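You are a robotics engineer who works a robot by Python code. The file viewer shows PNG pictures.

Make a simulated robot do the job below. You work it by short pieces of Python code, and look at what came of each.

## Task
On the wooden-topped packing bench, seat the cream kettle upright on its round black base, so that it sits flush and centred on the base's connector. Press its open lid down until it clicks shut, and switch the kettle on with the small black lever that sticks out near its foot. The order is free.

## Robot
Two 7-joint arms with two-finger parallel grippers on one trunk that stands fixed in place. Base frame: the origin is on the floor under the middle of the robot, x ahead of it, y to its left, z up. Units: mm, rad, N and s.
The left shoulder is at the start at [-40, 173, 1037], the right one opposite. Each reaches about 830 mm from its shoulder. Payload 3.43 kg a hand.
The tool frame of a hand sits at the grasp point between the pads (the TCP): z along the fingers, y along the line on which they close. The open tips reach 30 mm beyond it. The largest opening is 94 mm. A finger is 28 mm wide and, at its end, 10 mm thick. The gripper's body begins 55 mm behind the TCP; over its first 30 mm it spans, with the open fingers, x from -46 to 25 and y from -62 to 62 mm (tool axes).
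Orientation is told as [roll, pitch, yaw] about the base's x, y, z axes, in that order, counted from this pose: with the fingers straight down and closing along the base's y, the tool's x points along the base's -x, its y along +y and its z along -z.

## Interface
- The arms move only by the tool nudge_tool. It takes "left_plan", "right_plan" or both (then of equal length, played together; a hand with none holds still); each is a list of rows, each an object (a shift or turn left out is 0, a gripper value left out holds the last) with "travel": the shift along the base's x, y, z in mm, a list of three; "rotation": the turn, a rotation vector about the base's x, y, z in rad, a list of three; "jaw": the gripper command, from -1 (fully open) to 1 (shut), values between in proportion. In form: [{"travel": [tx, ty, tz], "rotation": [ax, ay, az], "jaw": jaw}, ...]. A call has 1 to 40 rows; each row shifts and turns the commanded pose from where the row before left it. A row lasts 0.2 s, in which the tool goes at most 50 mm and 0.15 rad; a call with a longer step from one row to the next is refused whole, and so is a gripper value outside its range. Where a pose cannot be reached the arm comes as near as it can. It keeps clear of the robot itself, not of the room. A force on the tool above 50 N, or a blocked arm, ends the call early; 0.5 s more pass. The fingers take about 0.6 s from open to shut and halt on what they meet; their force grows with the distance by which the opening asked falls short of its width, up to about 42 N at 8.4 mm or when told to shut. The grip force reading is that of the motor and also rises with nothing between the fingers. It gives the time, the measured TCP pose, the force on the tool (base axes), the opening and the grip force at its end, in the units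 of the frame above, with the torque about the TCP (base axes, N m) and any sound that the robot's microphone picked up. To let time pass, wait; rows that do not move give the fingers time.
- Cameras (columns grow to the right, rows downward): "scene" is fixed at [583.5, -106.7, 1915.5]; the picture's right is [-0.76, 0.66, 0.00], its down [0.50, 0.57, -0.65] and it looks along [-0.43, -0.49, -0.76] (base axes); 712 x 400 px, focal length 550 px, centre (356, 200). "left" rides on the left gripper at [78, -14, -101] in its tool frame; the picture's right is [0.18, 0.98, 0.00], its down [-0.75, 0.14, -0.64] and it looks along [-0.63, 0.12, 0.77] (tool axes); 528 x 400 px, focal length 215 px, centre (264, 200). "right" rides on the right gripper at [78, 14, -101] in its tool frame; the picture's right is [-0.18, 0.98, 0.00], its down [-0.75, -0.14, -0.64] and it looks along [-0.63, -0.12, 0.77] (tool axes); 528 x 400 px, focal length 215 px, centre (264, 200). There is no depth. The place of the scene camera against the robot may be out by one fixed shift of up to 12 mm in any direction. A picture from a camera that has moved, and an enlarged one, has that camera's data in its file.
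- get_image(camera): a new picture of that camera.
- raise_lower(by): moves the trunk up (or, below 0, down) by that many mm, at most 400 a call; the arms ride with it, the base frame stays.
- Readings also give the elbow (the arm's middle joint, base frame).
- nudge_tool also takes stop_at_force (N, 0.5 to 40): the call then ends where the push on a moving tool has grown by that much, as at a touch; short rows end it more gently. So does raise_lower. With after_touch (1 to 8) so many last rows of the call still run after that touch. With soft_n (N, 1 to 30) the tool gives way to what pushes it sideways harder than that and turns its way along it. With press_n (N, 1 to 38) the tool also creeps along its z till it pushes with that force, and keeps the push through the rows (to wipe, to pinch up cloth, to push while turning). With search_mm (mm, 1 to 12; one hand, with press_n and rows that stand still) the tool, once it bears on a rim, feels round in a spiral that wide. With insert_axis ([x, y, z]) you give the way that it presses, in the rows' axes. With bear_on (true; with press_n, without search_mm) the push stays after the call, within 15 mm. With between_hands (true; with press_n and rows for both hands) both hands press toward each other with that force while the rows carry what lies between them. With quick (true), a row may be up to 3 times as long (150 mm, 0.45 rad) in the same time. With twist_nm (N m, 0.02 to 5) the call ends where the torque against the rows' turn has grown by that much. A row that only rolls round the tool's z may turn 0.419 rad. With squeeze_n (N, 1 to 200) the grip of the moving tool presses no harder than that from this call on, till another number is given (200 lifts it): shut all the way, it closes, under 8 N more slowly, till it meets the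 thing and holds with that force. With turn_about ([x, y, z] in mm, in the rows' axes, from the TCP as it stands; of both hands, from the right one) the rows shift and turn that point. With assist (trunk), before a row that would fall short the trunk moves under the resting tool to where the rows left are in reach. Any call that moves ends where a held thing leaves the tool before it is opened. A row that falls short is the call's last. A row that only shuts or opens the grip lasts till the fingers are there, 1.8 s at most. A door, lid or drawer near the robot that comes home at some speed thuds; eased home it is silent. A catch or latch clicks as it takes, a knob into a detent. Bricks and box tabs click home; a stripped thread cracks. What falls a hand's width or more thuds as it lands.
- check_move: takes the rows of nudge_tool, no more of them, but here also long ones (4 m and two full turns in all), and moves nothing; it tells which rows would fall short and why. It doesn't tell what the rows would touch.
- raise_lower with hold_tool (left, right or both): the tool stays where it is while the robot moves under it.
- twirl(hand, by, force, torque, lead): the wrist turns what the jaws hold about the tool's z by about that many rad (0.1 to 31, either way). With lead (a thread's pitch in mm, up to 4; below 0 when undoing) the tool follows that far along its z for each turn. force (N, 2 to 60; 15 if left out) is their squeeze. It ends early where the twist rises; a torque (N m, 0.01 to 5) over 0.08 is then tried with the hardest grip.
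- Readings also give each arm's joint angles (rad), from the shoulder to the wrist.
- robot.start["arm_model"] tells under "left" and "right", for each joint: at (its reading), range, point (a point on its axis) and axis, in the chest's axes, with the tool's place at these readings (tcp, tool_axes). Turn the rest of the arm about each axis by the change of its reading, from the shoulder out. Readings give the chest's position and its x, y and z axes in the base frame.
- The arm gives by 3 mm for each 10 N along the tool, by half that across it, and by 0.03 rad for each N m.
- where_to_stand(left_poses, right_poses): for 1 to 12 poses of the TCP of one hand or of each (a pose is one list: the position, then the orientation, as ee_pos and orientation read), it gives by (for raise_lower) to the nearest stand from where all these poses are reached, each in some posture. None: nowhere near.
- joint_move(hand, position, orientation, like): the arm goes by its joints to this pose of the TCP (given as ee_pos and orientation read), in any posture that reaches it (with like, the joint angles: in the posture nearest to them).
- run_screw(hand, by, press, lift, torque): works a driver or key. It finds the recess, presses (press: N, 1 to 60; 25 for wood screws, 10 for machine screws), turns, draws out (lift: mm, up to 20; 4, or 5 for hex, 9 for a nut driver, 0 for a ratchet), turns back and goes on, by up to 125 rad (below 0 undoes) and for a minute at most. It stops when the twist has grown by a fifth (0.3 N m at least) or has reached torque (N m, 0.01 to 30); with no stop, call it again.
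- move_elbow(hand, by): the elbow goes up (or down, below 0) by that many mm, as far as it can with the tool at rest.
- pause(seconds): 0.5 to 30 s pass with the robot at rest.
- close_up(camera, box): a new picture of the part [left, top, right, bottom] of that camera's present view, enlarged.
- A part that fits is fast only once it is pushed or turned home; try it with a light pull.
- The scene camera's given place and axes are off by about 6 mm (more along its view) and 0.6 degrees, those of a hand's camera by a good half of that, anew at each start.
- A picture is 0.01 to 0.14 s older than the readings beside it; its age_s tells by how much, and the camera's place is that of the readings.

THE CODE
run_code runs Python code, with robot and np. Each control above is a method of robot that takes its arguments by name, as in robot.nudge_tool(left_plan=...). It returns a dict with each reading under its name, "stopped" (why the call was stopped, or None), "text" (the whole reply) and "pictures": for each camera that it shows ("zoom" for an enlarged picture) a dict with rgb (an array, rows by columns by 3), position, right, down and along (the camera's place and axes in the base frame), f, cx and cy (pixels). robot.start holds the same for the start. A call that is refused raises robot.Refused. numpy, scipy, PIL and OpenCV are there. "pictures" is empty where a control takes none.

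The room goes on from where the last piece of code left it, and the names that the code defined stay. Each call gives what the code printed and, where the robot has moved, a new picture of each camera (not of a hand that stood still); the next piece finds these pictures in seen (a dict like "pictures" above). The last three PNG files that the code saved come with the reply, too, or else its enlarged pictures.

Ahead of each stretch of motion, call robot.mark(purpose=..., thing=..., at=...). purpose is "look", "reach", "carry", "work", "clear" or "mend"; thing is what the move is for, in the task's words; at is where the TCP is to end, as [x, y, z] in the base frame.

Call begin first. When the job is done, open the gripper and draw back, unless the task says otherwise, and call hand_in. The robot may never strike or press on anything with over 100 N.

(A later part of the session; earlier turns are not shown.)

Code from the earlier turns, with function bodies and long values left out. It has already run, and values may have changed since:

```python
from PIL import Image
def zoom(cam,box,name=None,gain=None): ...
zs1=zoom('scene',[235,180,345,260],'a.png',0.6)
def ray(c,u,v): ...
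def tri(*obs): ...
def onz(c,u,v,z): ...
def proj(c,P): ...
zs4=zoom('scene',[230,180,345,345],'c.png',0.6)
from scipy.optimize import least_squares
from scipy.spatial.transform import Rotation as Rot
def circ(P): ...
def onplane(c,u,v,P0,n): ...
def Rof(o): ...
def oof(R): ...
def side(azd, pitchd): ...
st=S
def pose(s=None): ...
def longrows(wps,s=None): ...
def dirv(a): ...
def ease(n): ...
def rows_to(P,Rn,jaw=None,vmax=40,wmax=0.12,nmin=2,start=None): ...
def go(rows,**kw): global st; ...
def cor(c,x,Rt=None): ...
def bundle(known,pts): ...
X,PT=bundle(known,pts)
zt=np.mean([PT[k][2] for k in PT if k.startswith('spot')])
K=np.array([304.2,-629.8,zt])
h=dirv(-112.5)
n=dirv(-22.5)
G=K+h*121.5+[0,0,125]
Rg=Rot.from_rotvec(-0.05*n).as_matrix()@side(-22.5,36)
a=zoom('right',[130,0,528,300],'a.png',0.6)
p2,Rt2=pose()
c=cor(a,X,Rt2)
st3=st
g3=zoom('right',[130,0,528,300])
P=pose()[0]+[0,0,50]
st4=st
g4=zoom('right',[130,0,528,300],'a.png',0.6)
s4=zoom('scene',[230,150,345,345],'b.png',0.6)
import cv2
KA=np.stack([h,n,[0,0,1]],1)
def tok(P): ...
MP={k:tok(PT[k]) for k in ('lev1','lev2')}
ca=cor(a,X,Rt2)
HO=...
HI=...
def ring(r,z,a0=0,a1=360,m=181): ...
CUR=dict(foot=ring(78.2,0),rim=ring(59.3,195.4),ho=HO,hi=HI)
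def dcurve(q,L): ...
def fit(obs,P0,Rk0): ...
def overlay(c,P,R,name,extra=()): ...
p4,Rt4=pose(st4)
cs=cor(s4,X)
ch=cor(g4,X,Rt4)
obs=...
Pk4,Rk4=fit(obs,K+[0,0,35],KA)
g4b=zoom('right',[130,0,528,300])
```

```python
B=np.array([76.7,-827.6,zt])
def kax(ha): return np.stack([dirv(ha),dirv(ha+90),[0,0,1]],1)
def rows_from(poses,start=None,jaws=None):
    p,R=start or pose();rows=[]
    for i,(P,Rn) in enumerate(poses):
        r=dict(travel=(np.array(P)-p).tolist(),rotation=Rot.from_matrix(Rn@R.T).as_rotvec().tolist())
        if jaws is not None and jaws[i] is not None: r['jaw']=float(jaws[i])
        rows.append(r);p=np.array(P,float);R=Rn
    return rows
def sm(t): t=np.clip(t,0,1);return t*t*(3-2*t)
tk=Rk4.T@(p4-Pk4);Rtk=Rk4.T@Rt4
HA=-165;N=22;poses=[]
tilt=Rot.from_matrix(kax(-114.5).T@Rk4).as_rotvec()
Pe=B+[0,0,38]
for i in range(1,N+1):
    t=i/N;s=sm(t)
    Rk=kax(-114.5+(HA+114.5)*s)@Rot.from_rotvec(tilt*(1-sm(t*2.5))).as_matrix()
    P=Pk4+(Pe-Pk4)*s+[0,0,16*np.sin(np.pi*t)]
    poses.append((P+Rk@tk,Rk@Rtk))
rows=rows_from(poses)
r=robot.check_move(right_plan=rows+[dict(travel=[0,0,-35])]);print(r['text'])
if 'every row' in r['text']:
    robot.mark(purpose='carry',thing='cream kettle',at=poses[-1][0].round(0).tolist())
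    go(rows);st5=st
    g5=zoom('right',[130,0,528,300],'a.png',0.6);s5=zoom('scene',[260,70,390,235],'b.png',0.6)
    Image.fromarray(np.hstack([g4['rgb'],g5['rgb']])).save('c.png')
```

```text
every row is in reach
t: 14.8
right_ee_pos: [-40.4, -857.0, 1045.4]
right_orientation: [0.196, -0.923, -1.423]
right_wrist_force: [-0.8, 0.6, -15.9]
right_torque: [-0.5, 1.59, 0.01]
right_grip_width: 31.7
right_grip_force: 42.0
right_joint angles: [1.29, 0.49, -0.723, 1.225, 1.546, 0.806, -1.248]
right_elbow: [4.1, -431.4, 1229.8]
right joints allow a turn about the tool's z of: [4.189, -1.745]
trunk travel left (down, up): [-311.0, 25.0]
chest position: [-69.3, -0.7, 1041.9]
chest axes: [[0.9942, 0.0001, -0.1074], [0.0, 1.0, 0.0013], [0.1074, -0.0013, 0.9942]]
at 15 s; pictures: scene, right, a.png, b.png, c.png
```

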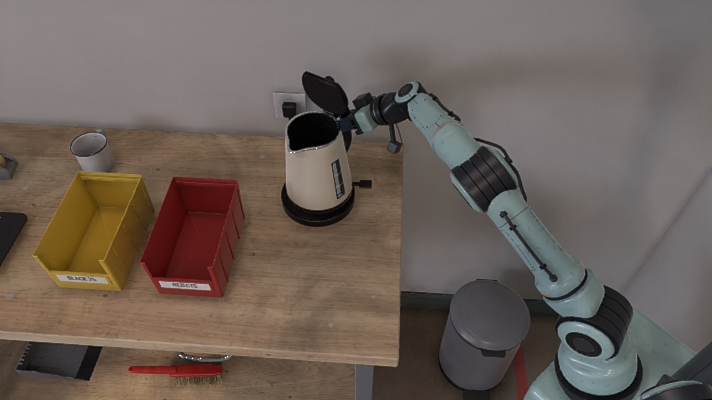

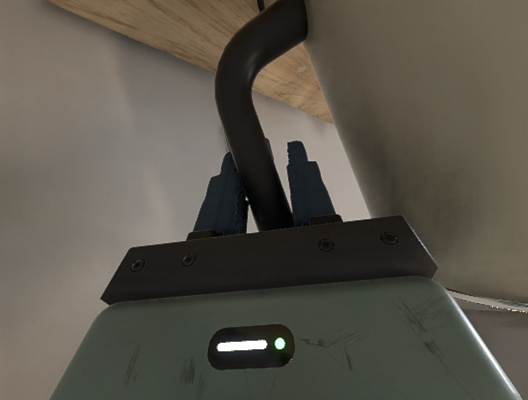

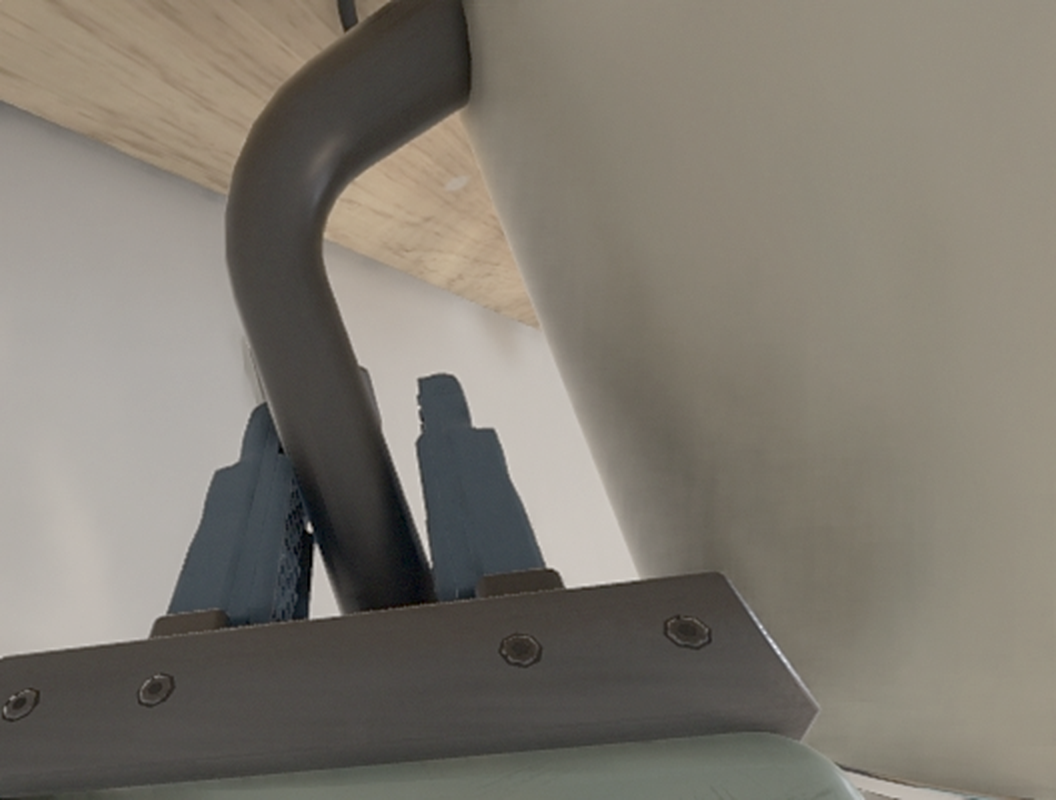

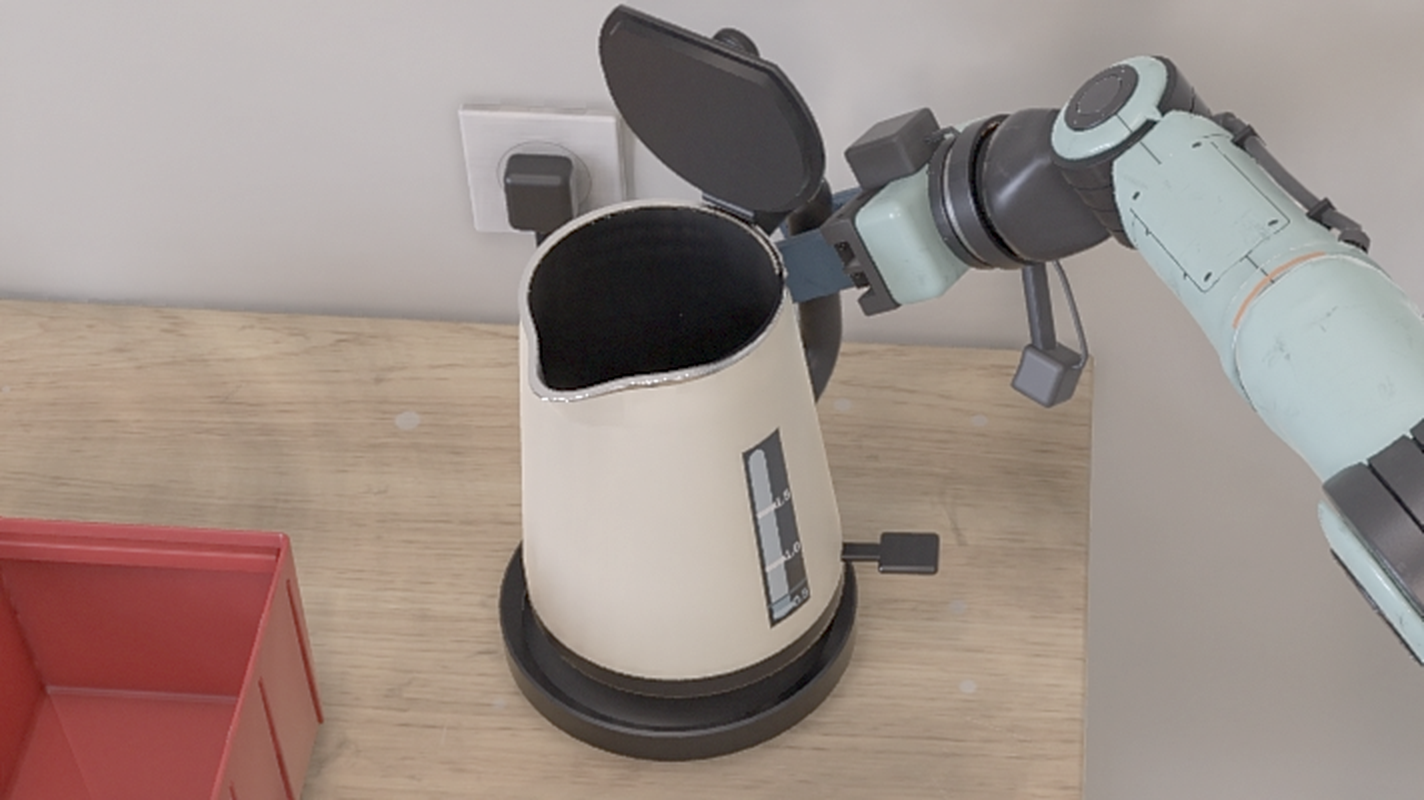

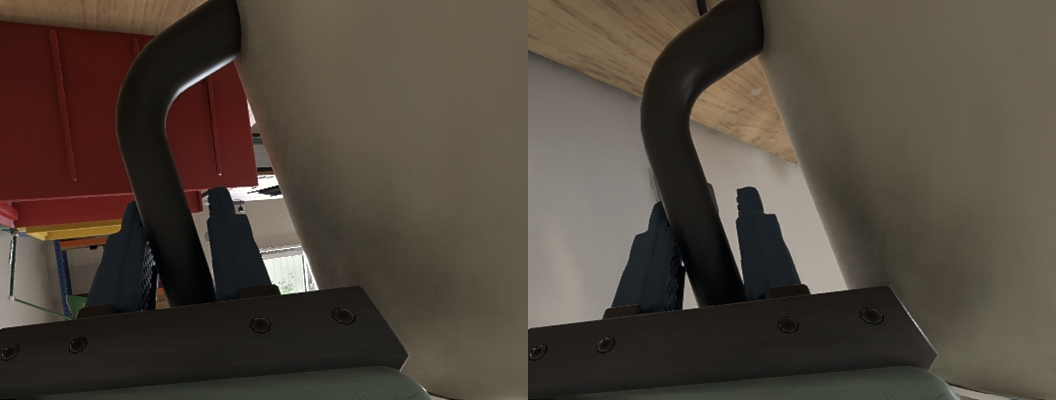

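```python
p5,Rt5=pose(st5);cs=cor(s5,X);ch=cor(g5,X,Rt5)
MP['g0']=tok(PT['g0']);MP['g15']=tok(PT['g15'])
obs=[(cs,'lev1',(938,533)),(cs,'lev2',(939,570)),(cs,'g0',(742,452)),(cs,'g15',(757,517)),
(cs,'foot',[(541,630),(585,674),(640,694),(690,697),(750,685),(800,657),(832,620)]),(cs,'rim',[(519,290),(545,239),(600,207),(660,200),(787,280),(760,340)]),
(ch,'ho',[(388,2),(300,68),(252,128),(225,228),(255,360),(342,612)]),(ch,'hi',[(457,110),(355,178),(322,245),(372,400),(436,600)])]
Pk5,Rk5=fit(obs,Pe,kax(HA))
print('tcp in kettle',(Rk5.T@(p5-Pk5)).round(1),'offset',(Pk5-B).round(1))
s5b=zoom('scene',[275,150,380,230])
overlay(cs,Pk5,Rk5,'a.png',[B+ring(90.5,0)[::4]]);overlay(ch,Pk5,Rk5,'b.png');overlay(cor(s5b,X),Pk5,Rk5,'c.png',[B+ring(90.5,0)[::4]])
# lid corners and knob in kettle frame, from two kettle poses
def incam(c,P,R):
    c=dict(c);c['position']=R.T@(c['position']-P)
    for k in ('right','down','along'): c[k]=R.T@c[k]
    return c
cA=incam(cor(zs1,X),K,KA);cB=incam(cs,Pk5,Rk5)
for k,q1,q2 in [('lidA',(297,226),(621,5)),('lidB',(740,111),(777,64)),('knob',(503,155),(735,49))]: print(k,tri((cA,q1[0]/2,q1[1]/2),(cB,q2[0]/2,q2[1]/2)))
```

```text
rms 0.88 foot [  72.6 -824.1  915.3] up [ 0.021 -0.01   1.   ] handle az -164.5
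tcp in kettle [120.   -0.6 128.1] offset [-4.1  3.5 36.9]
lidA (array([ 44.8,  38.6, 304.1]), [0.4, 0.4])
lidB (array([ 46.5, -41.2, 304.1]), [0.0, 0.0])
knob (array([ 71. ,  -0.7, 279.5]), [0.4, 0.4])
at 15 s; pictures: a.png, b.png, c.png
```

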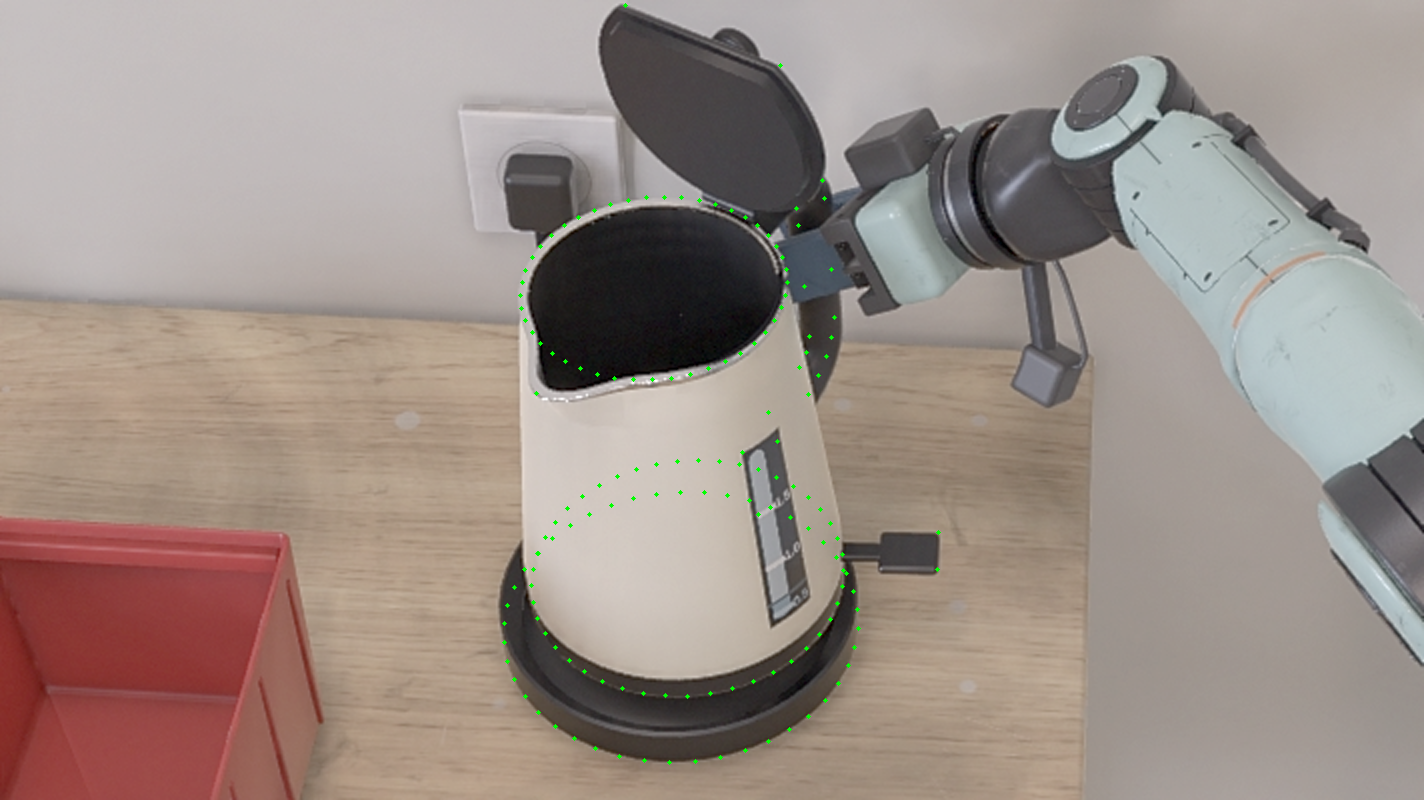

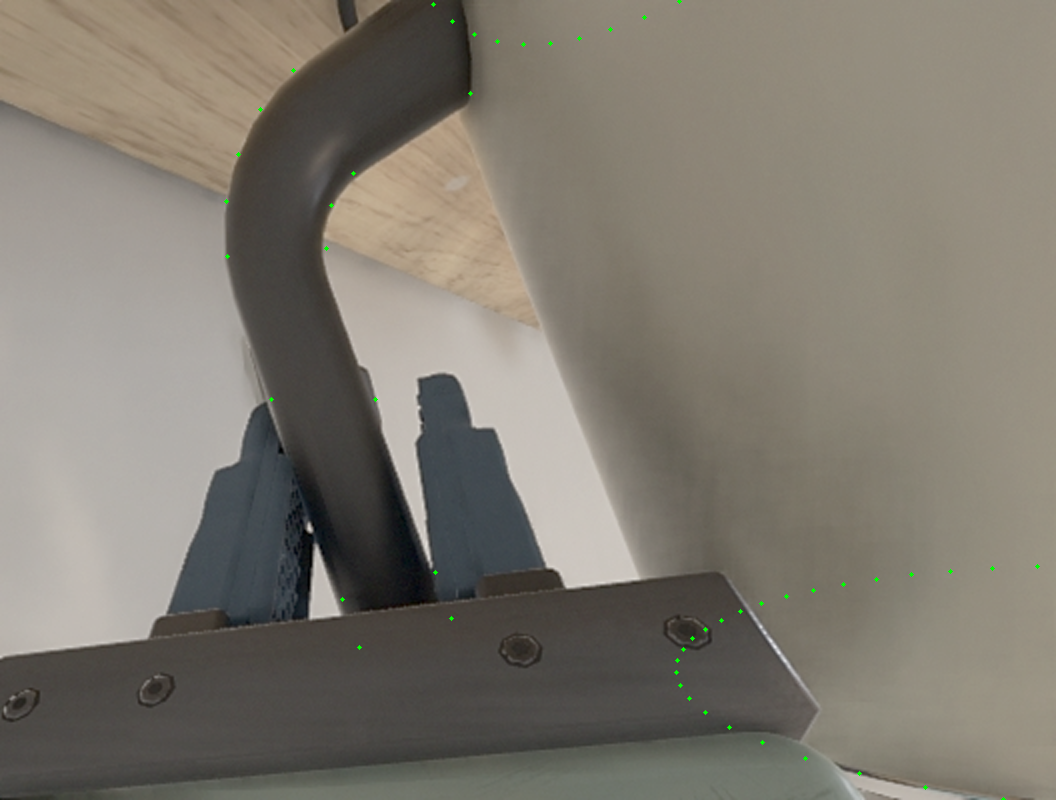

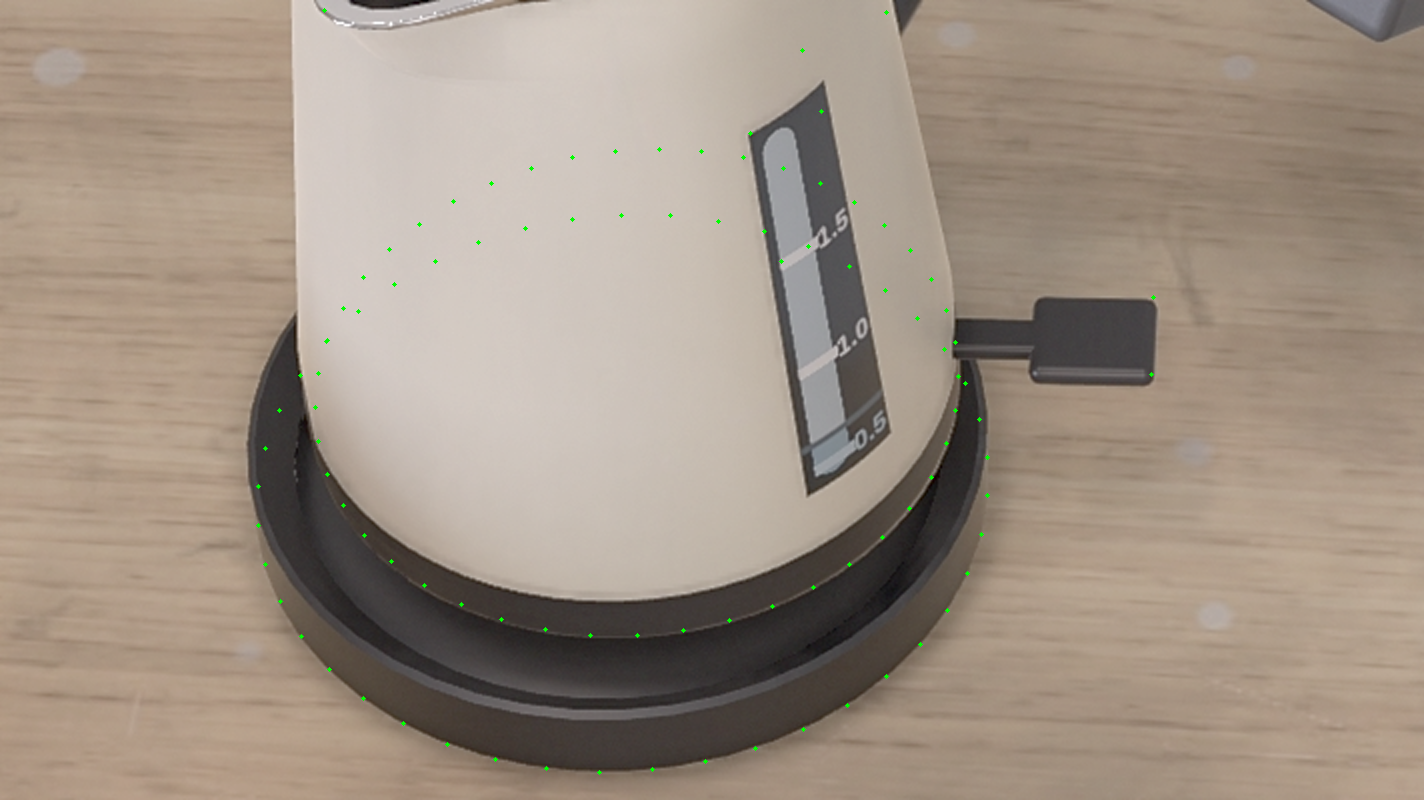

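```python
tk=Rk5.T@(p5-Pk5);Rtk=Rk5.T@Rt5;Rk=kax(-164.5)
Pa=B+[0,0,25]+Rk@tk
rows=rows_to(Pa,Rk@Rtk,vmax=5)+[dict(travel=[0,0,-1.5])]*12
robot.mark(purpose='carry',thing='cream kettle',at=(Pa-[0,0,12]).round(0).tolist())
go(rows,stop_at_force=6);st6=st
print('foot by grip',(pose()[0]-pose()[1]@Rtk.T@tk-B).round(1))
g6=zoom('right',[130,0,528,300],'a.png',0.6);s6=zoom('scene',[260,70,390,235],'b.png',0.6);s6b=zoom('scene',[275,150,380,230])
overlay(cor(s6b,X),B+[0,0,13],Rk,'c.png',[B+ring(90.5,0)[::4]])
```

```text
t: 18.5
right_ee_pos: [-38.7, -857.6, 1022.0]
right_orientation: [0.243, -0.941, -1.468]
right_wrist_force: [-0.2, -0.1, -12.4]
right_torque: [-0.51, 1.38, 0.01]
right_grip_width: 31.8
right_grip_force: 41.8
right_joint angles: [1.306, 0.517, -0.681, 1.267, 1.651, 0.784, -1.346]
right_elbow: [5.6, -435.6, 1222.6]
right joints allow a turn about the tool's z of: [4.363, -1.571]
trunk travel left (down, up): [-312.0, 23.0]
chest position: [-69.2, -0.3, 1041.9]
chest axes: [[0.9942, 0.0001, -0.1075], [0.0, 1.0, 0.0009], [0.1075, -0.0009, 0.9942]]
stopped in row 16 (right hand): the force on the tool changed by as much as was asked; the commanded pose now lies on the row's line, as far along as the tool got
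foot by grip [ 1.7  0.2 16.5]
at 18 s; pictures: scene, right, a.png, b.png, c.png
```

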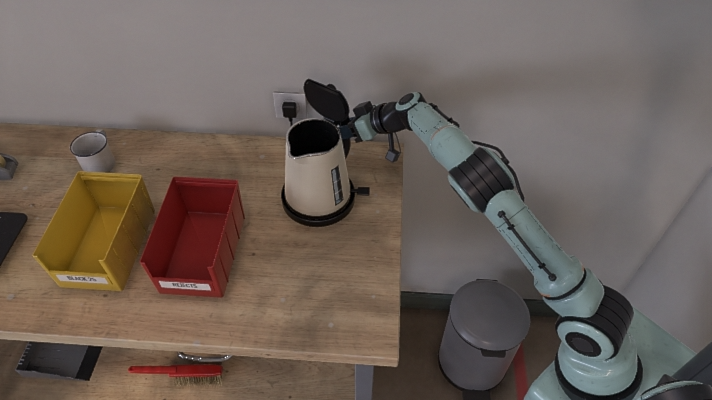

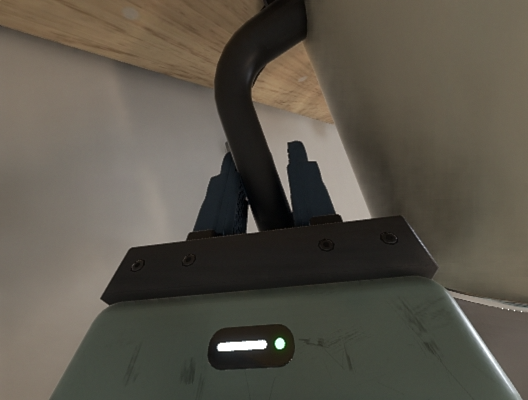

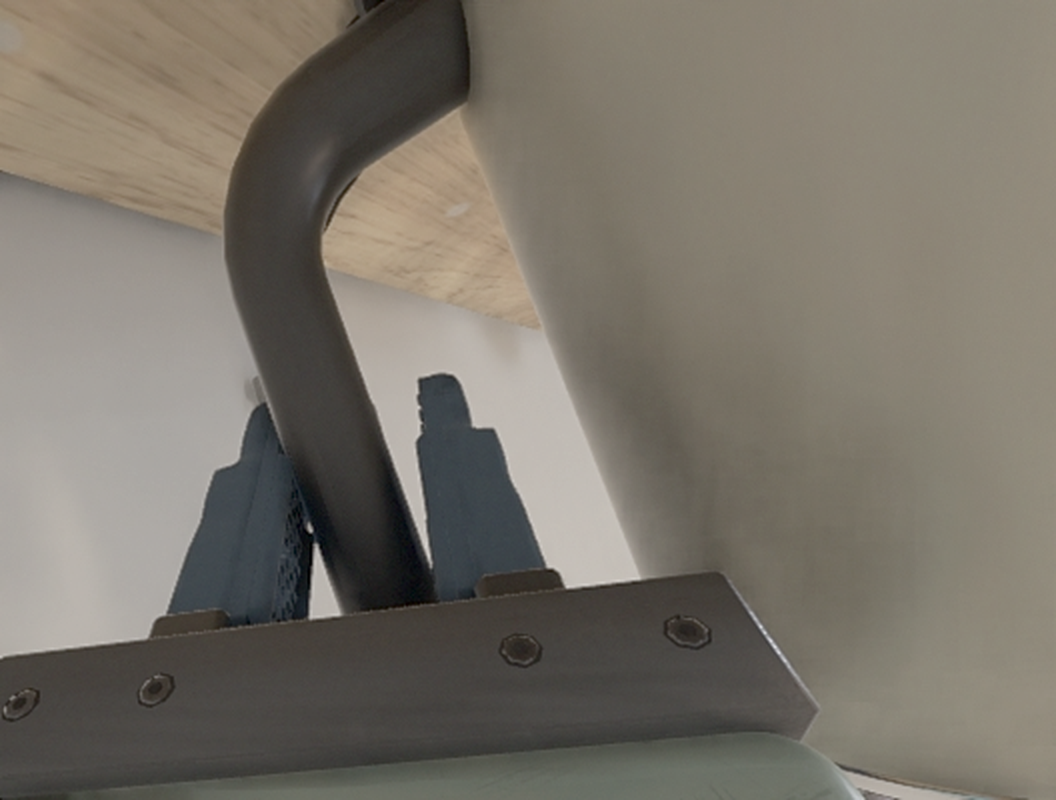

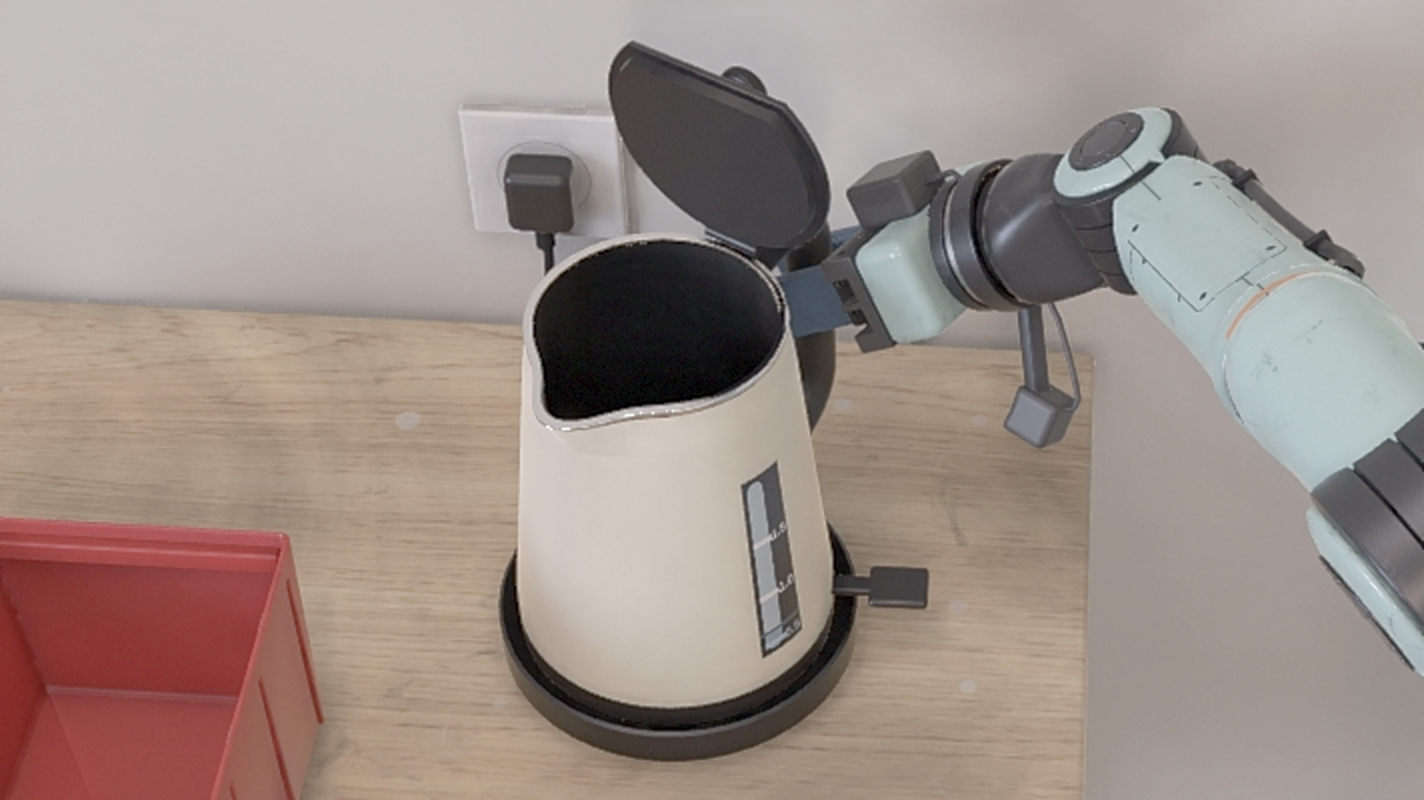

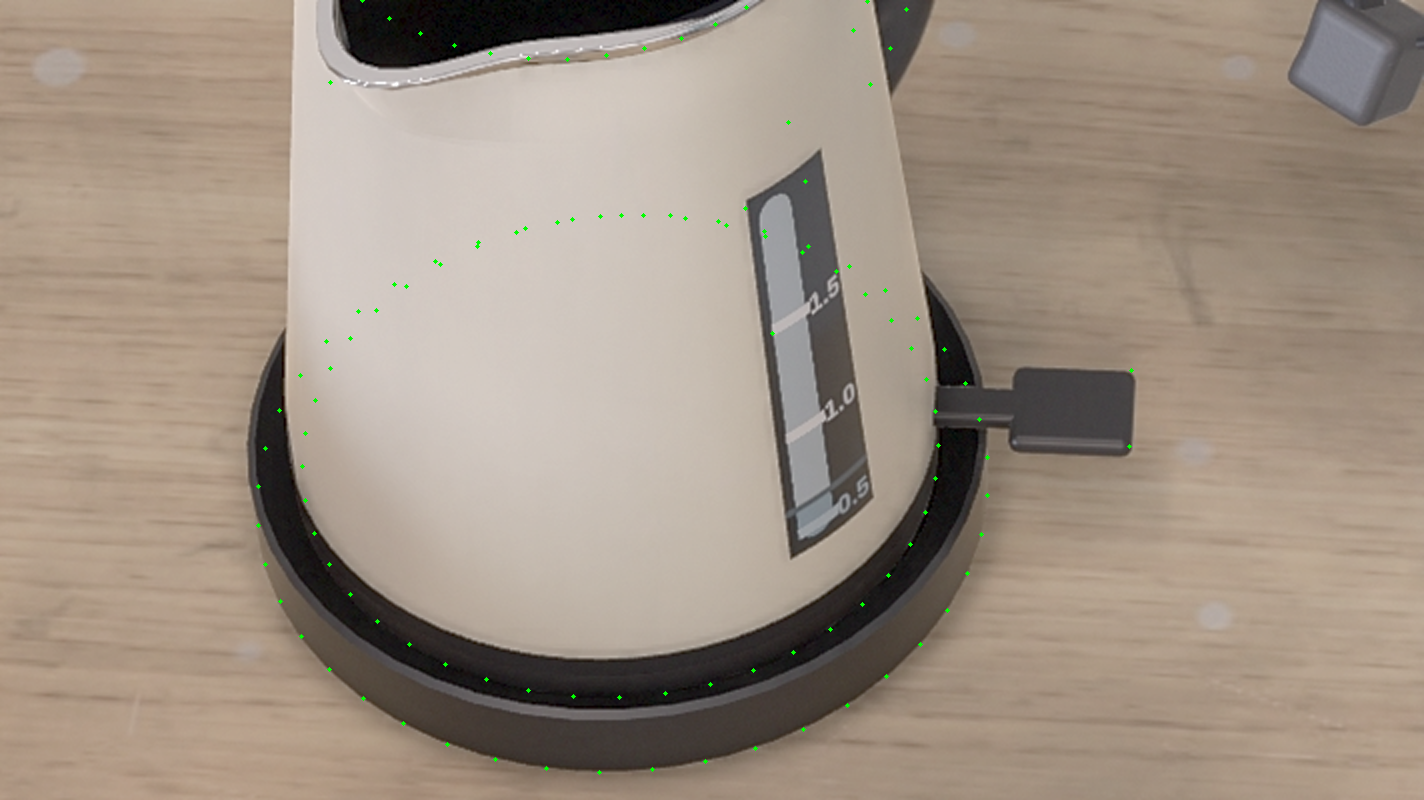

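```python
n2=dirv(-74.5)
robot.mark(purpose='carry',thing='cream kettle',at=(pose()[0]-[0,0,1.5]).round(0).tolist())
go([dict(travel=[0,0,-0.4],rotation=(-a_*n2).tolist()) for a_ in (0.015,0.025,0.03,0.03)])
robot.mark(purpose='clear',thing='cream kettle',at=pose()[0].round(0).tolist())
go([dict(rotation=(-0.03*n2).tolist(),jaw=j) for j in (0.3,0.1,-0.1)]);st7=st
g7=zoom('right',[130,0,528,300],'a.png',0.6);s7=zoom('scene',[260,70,390,235],'b.png',0.6);s7b=zoom('scene',[275,150,380,230])
overlay(cor(s7b,X),B+[0,0,13],Rk,'c.png',[B+ring(90.5,0)[::4]])
```

```text
t: 19.6
right_ee_pos: [-39.2, -856.5, 1022.8]
right_orientation: [0.108, -0.943, -1.36]
right_wrist_force: [1.2, 0.9, -6.1]
right_torque: [-0.1, 0.95, -0.07]
right_grip_width: 29.4
right_grip_force: 41.9
right_joint angles: [1.269, 0.501, -0.7, 1.286, 1.614, 0.726, -1.381]
right_elbow: [9.7, -432.1, 1228.7]
right joints allow a turn about the tool's z of: [4.363, -1.571]
trunk travel left (down, up): [-312.0, 23.0]
chest position: [-68.6, -0.2, 1042.2]
chest axes: [[0.9942, 0.0001, -0.1074], [0.0, 1.0, 0.0007], [0.1074, -0.0007, 0.9942]]
t: 23.2
right_ee_pos: [-38.5, -857.6, 1018.1]
right_orientation: [-0.099, -0.948, -1.188]
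right_wrist_force: [0.0, 0.1, 0.5]
right_torque: [0.03, 0.02, 0.02]
right_grip_width: 51.5
right_grip_force: 0.1
right_joint angles: [1.225, 0.489, -0.707, 1.319, 1.625, 0.625, -1.496]
right_elbow: [18.8, -430.4, 1228.6]
right joints allow a turn about the tool's z of: [4.363, -1.396]
trunk travel left (down, up): [-312.0, 23.0]
chest position: [-69.5, -0.2, 1041.9]
chest axes: [[0.9942, 0.0, -0.1072], [0.0, 1.0, 0.0001], [0.1072, -0.0001, 0.9942]]
at 23 s; pictures: scene, right, a.png, b.png, c.png
```

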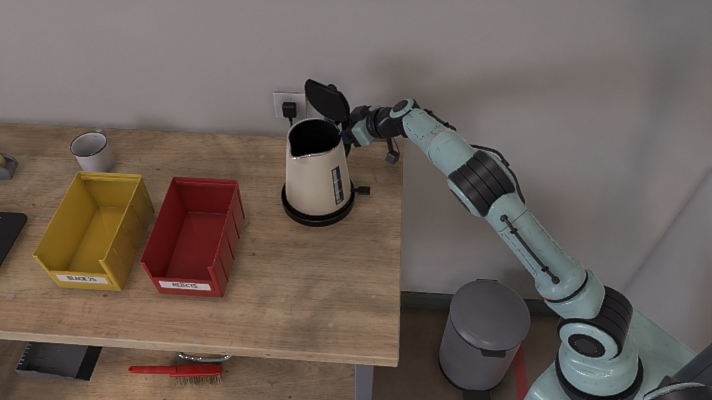

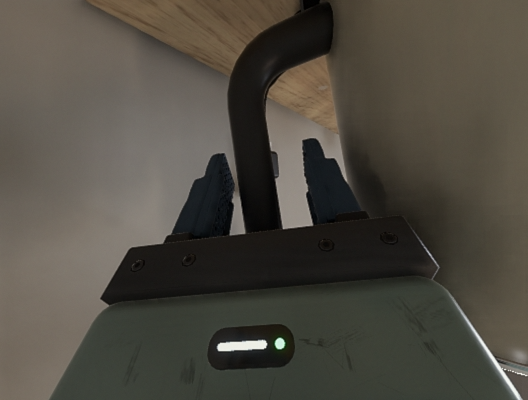

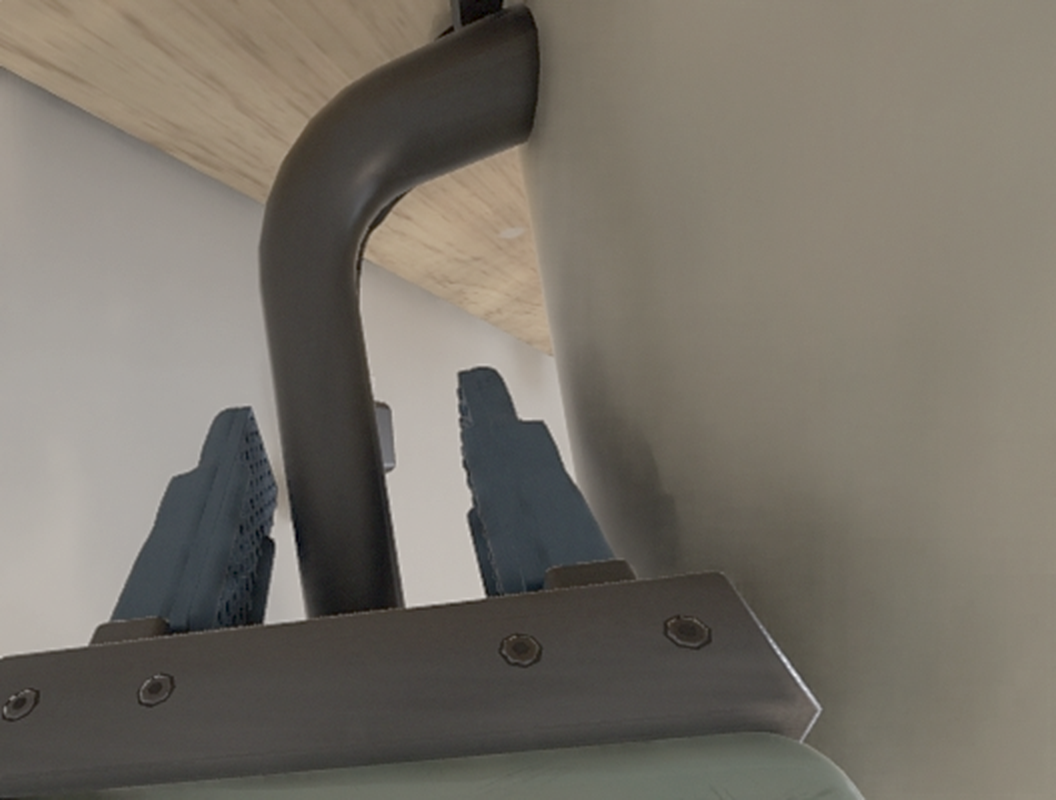

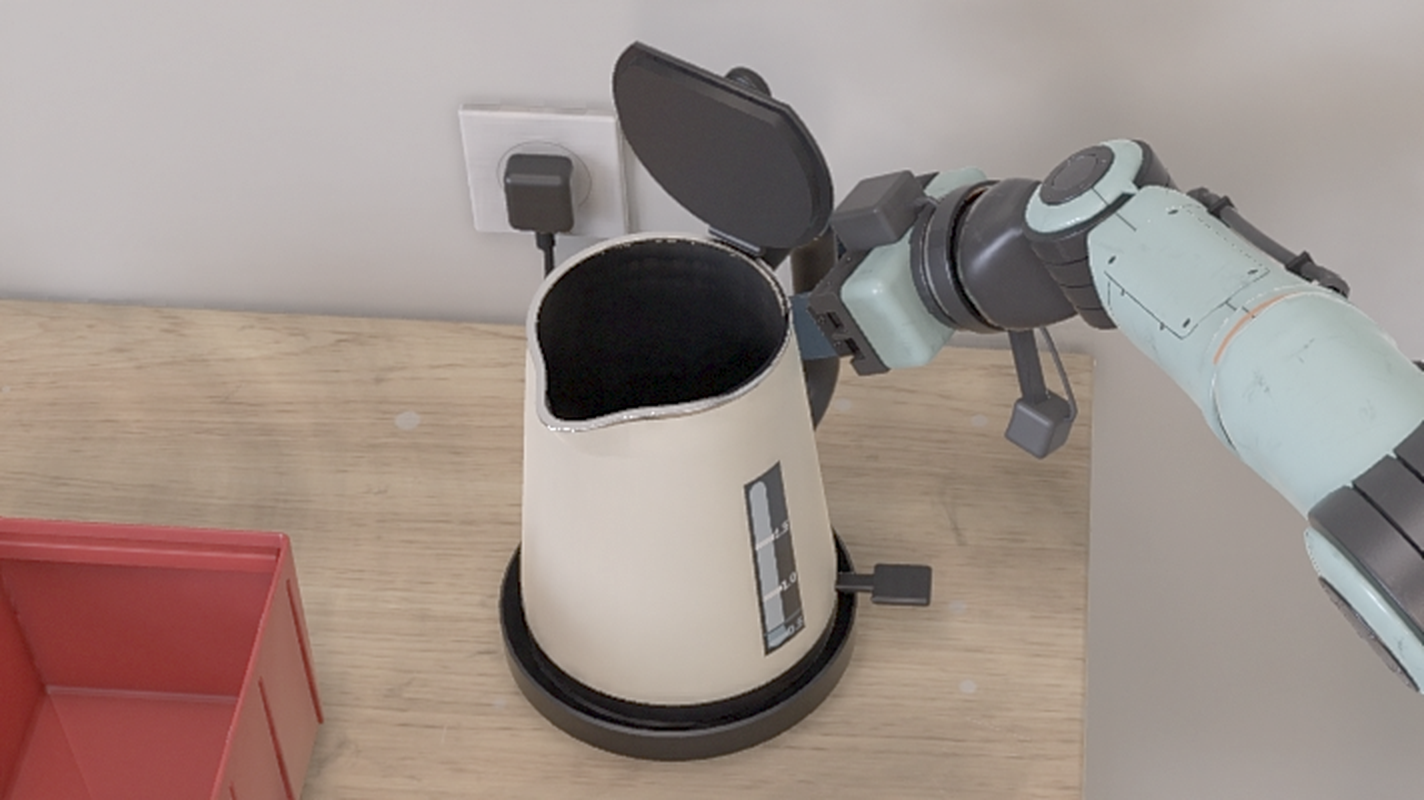

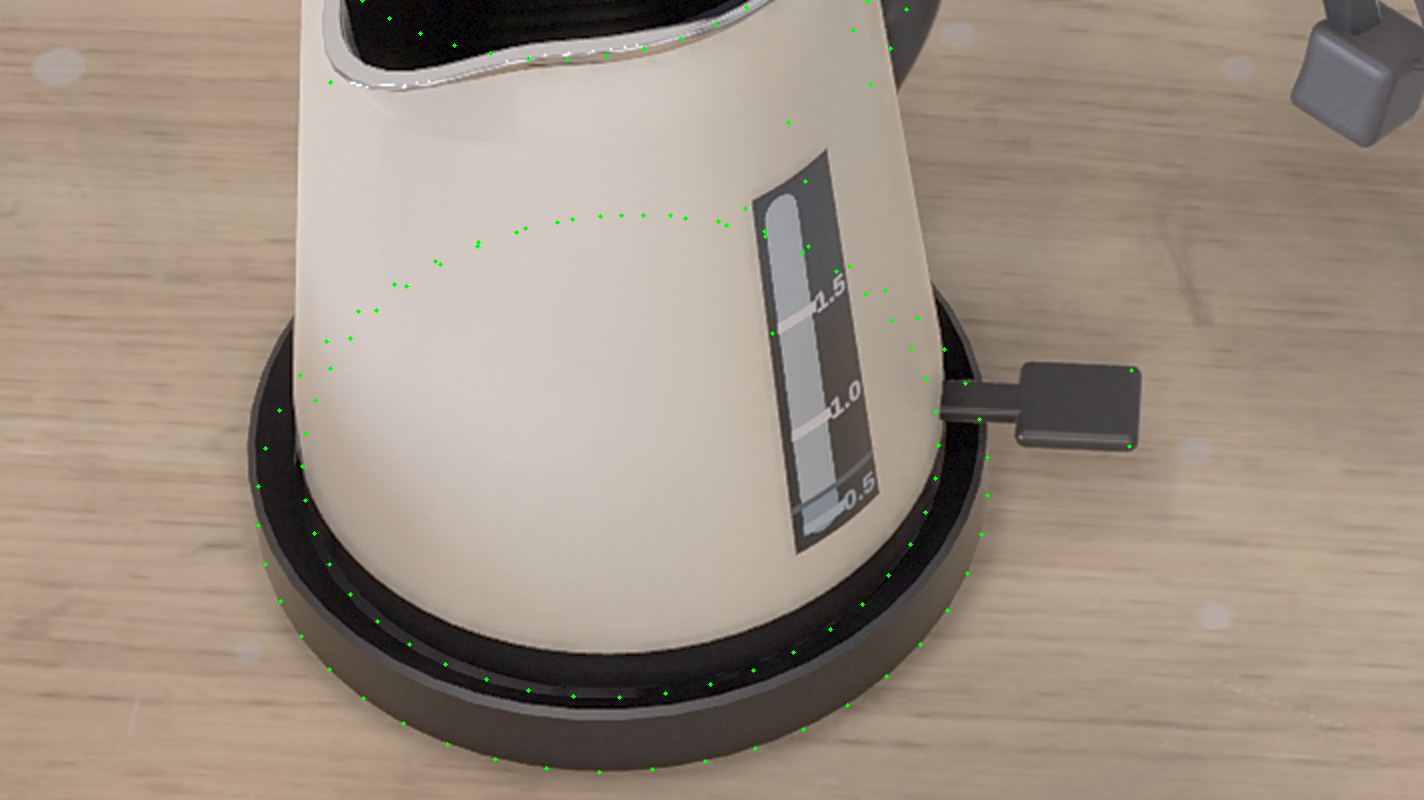

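```python
p7,Rt7=pose(st7);cs=cor(s7,X);cb=cor(s7b,X);ch=cor(g7,X,Rt7)
MP['lidA']=np.array([44.8,38.6,304.1]);MP['lidB']=np.array([46.5,-41.2,304.1])
obs=[(cb,'lev1',(1139,366)),(cb,'lev2',(1137,442)),(cb,'g0',(751,201)),(cb,'g15',(779,329)),(cs,'lidA',(636,41)),(cs,'lidB',(789,106)),
(cs,'rim',[(527,320),(551,274),(605,241),(665,232),(792,312),(765,372)]),
(ch,'ho',[(430,43),(360,78),(290,150),(259,255),(275,400),(308,615)]),(ch,'hi',[(520,145),(420,184),(358,300),(375,430)])]
Pk7,Rk7=fit(obs,B+[0,0,13],Rk);print((Pk7-B).round(1))
overlay(cs,Pk7,Rk7,'a.png')
s7c=zoom('scene',[278,180,358,230],'b.png',0.4)
g7c=zoom('right',[250,0,370,70],'c.png',0.45)
```

```text
rms 0.66 foot [  72.8 -829.3  894.2] up [0.011 0.017 1.   ] handle az -165.7
[-3.9 -1.7 15.8]
at 23 s; pictures: a.png, b.png, c.png
```

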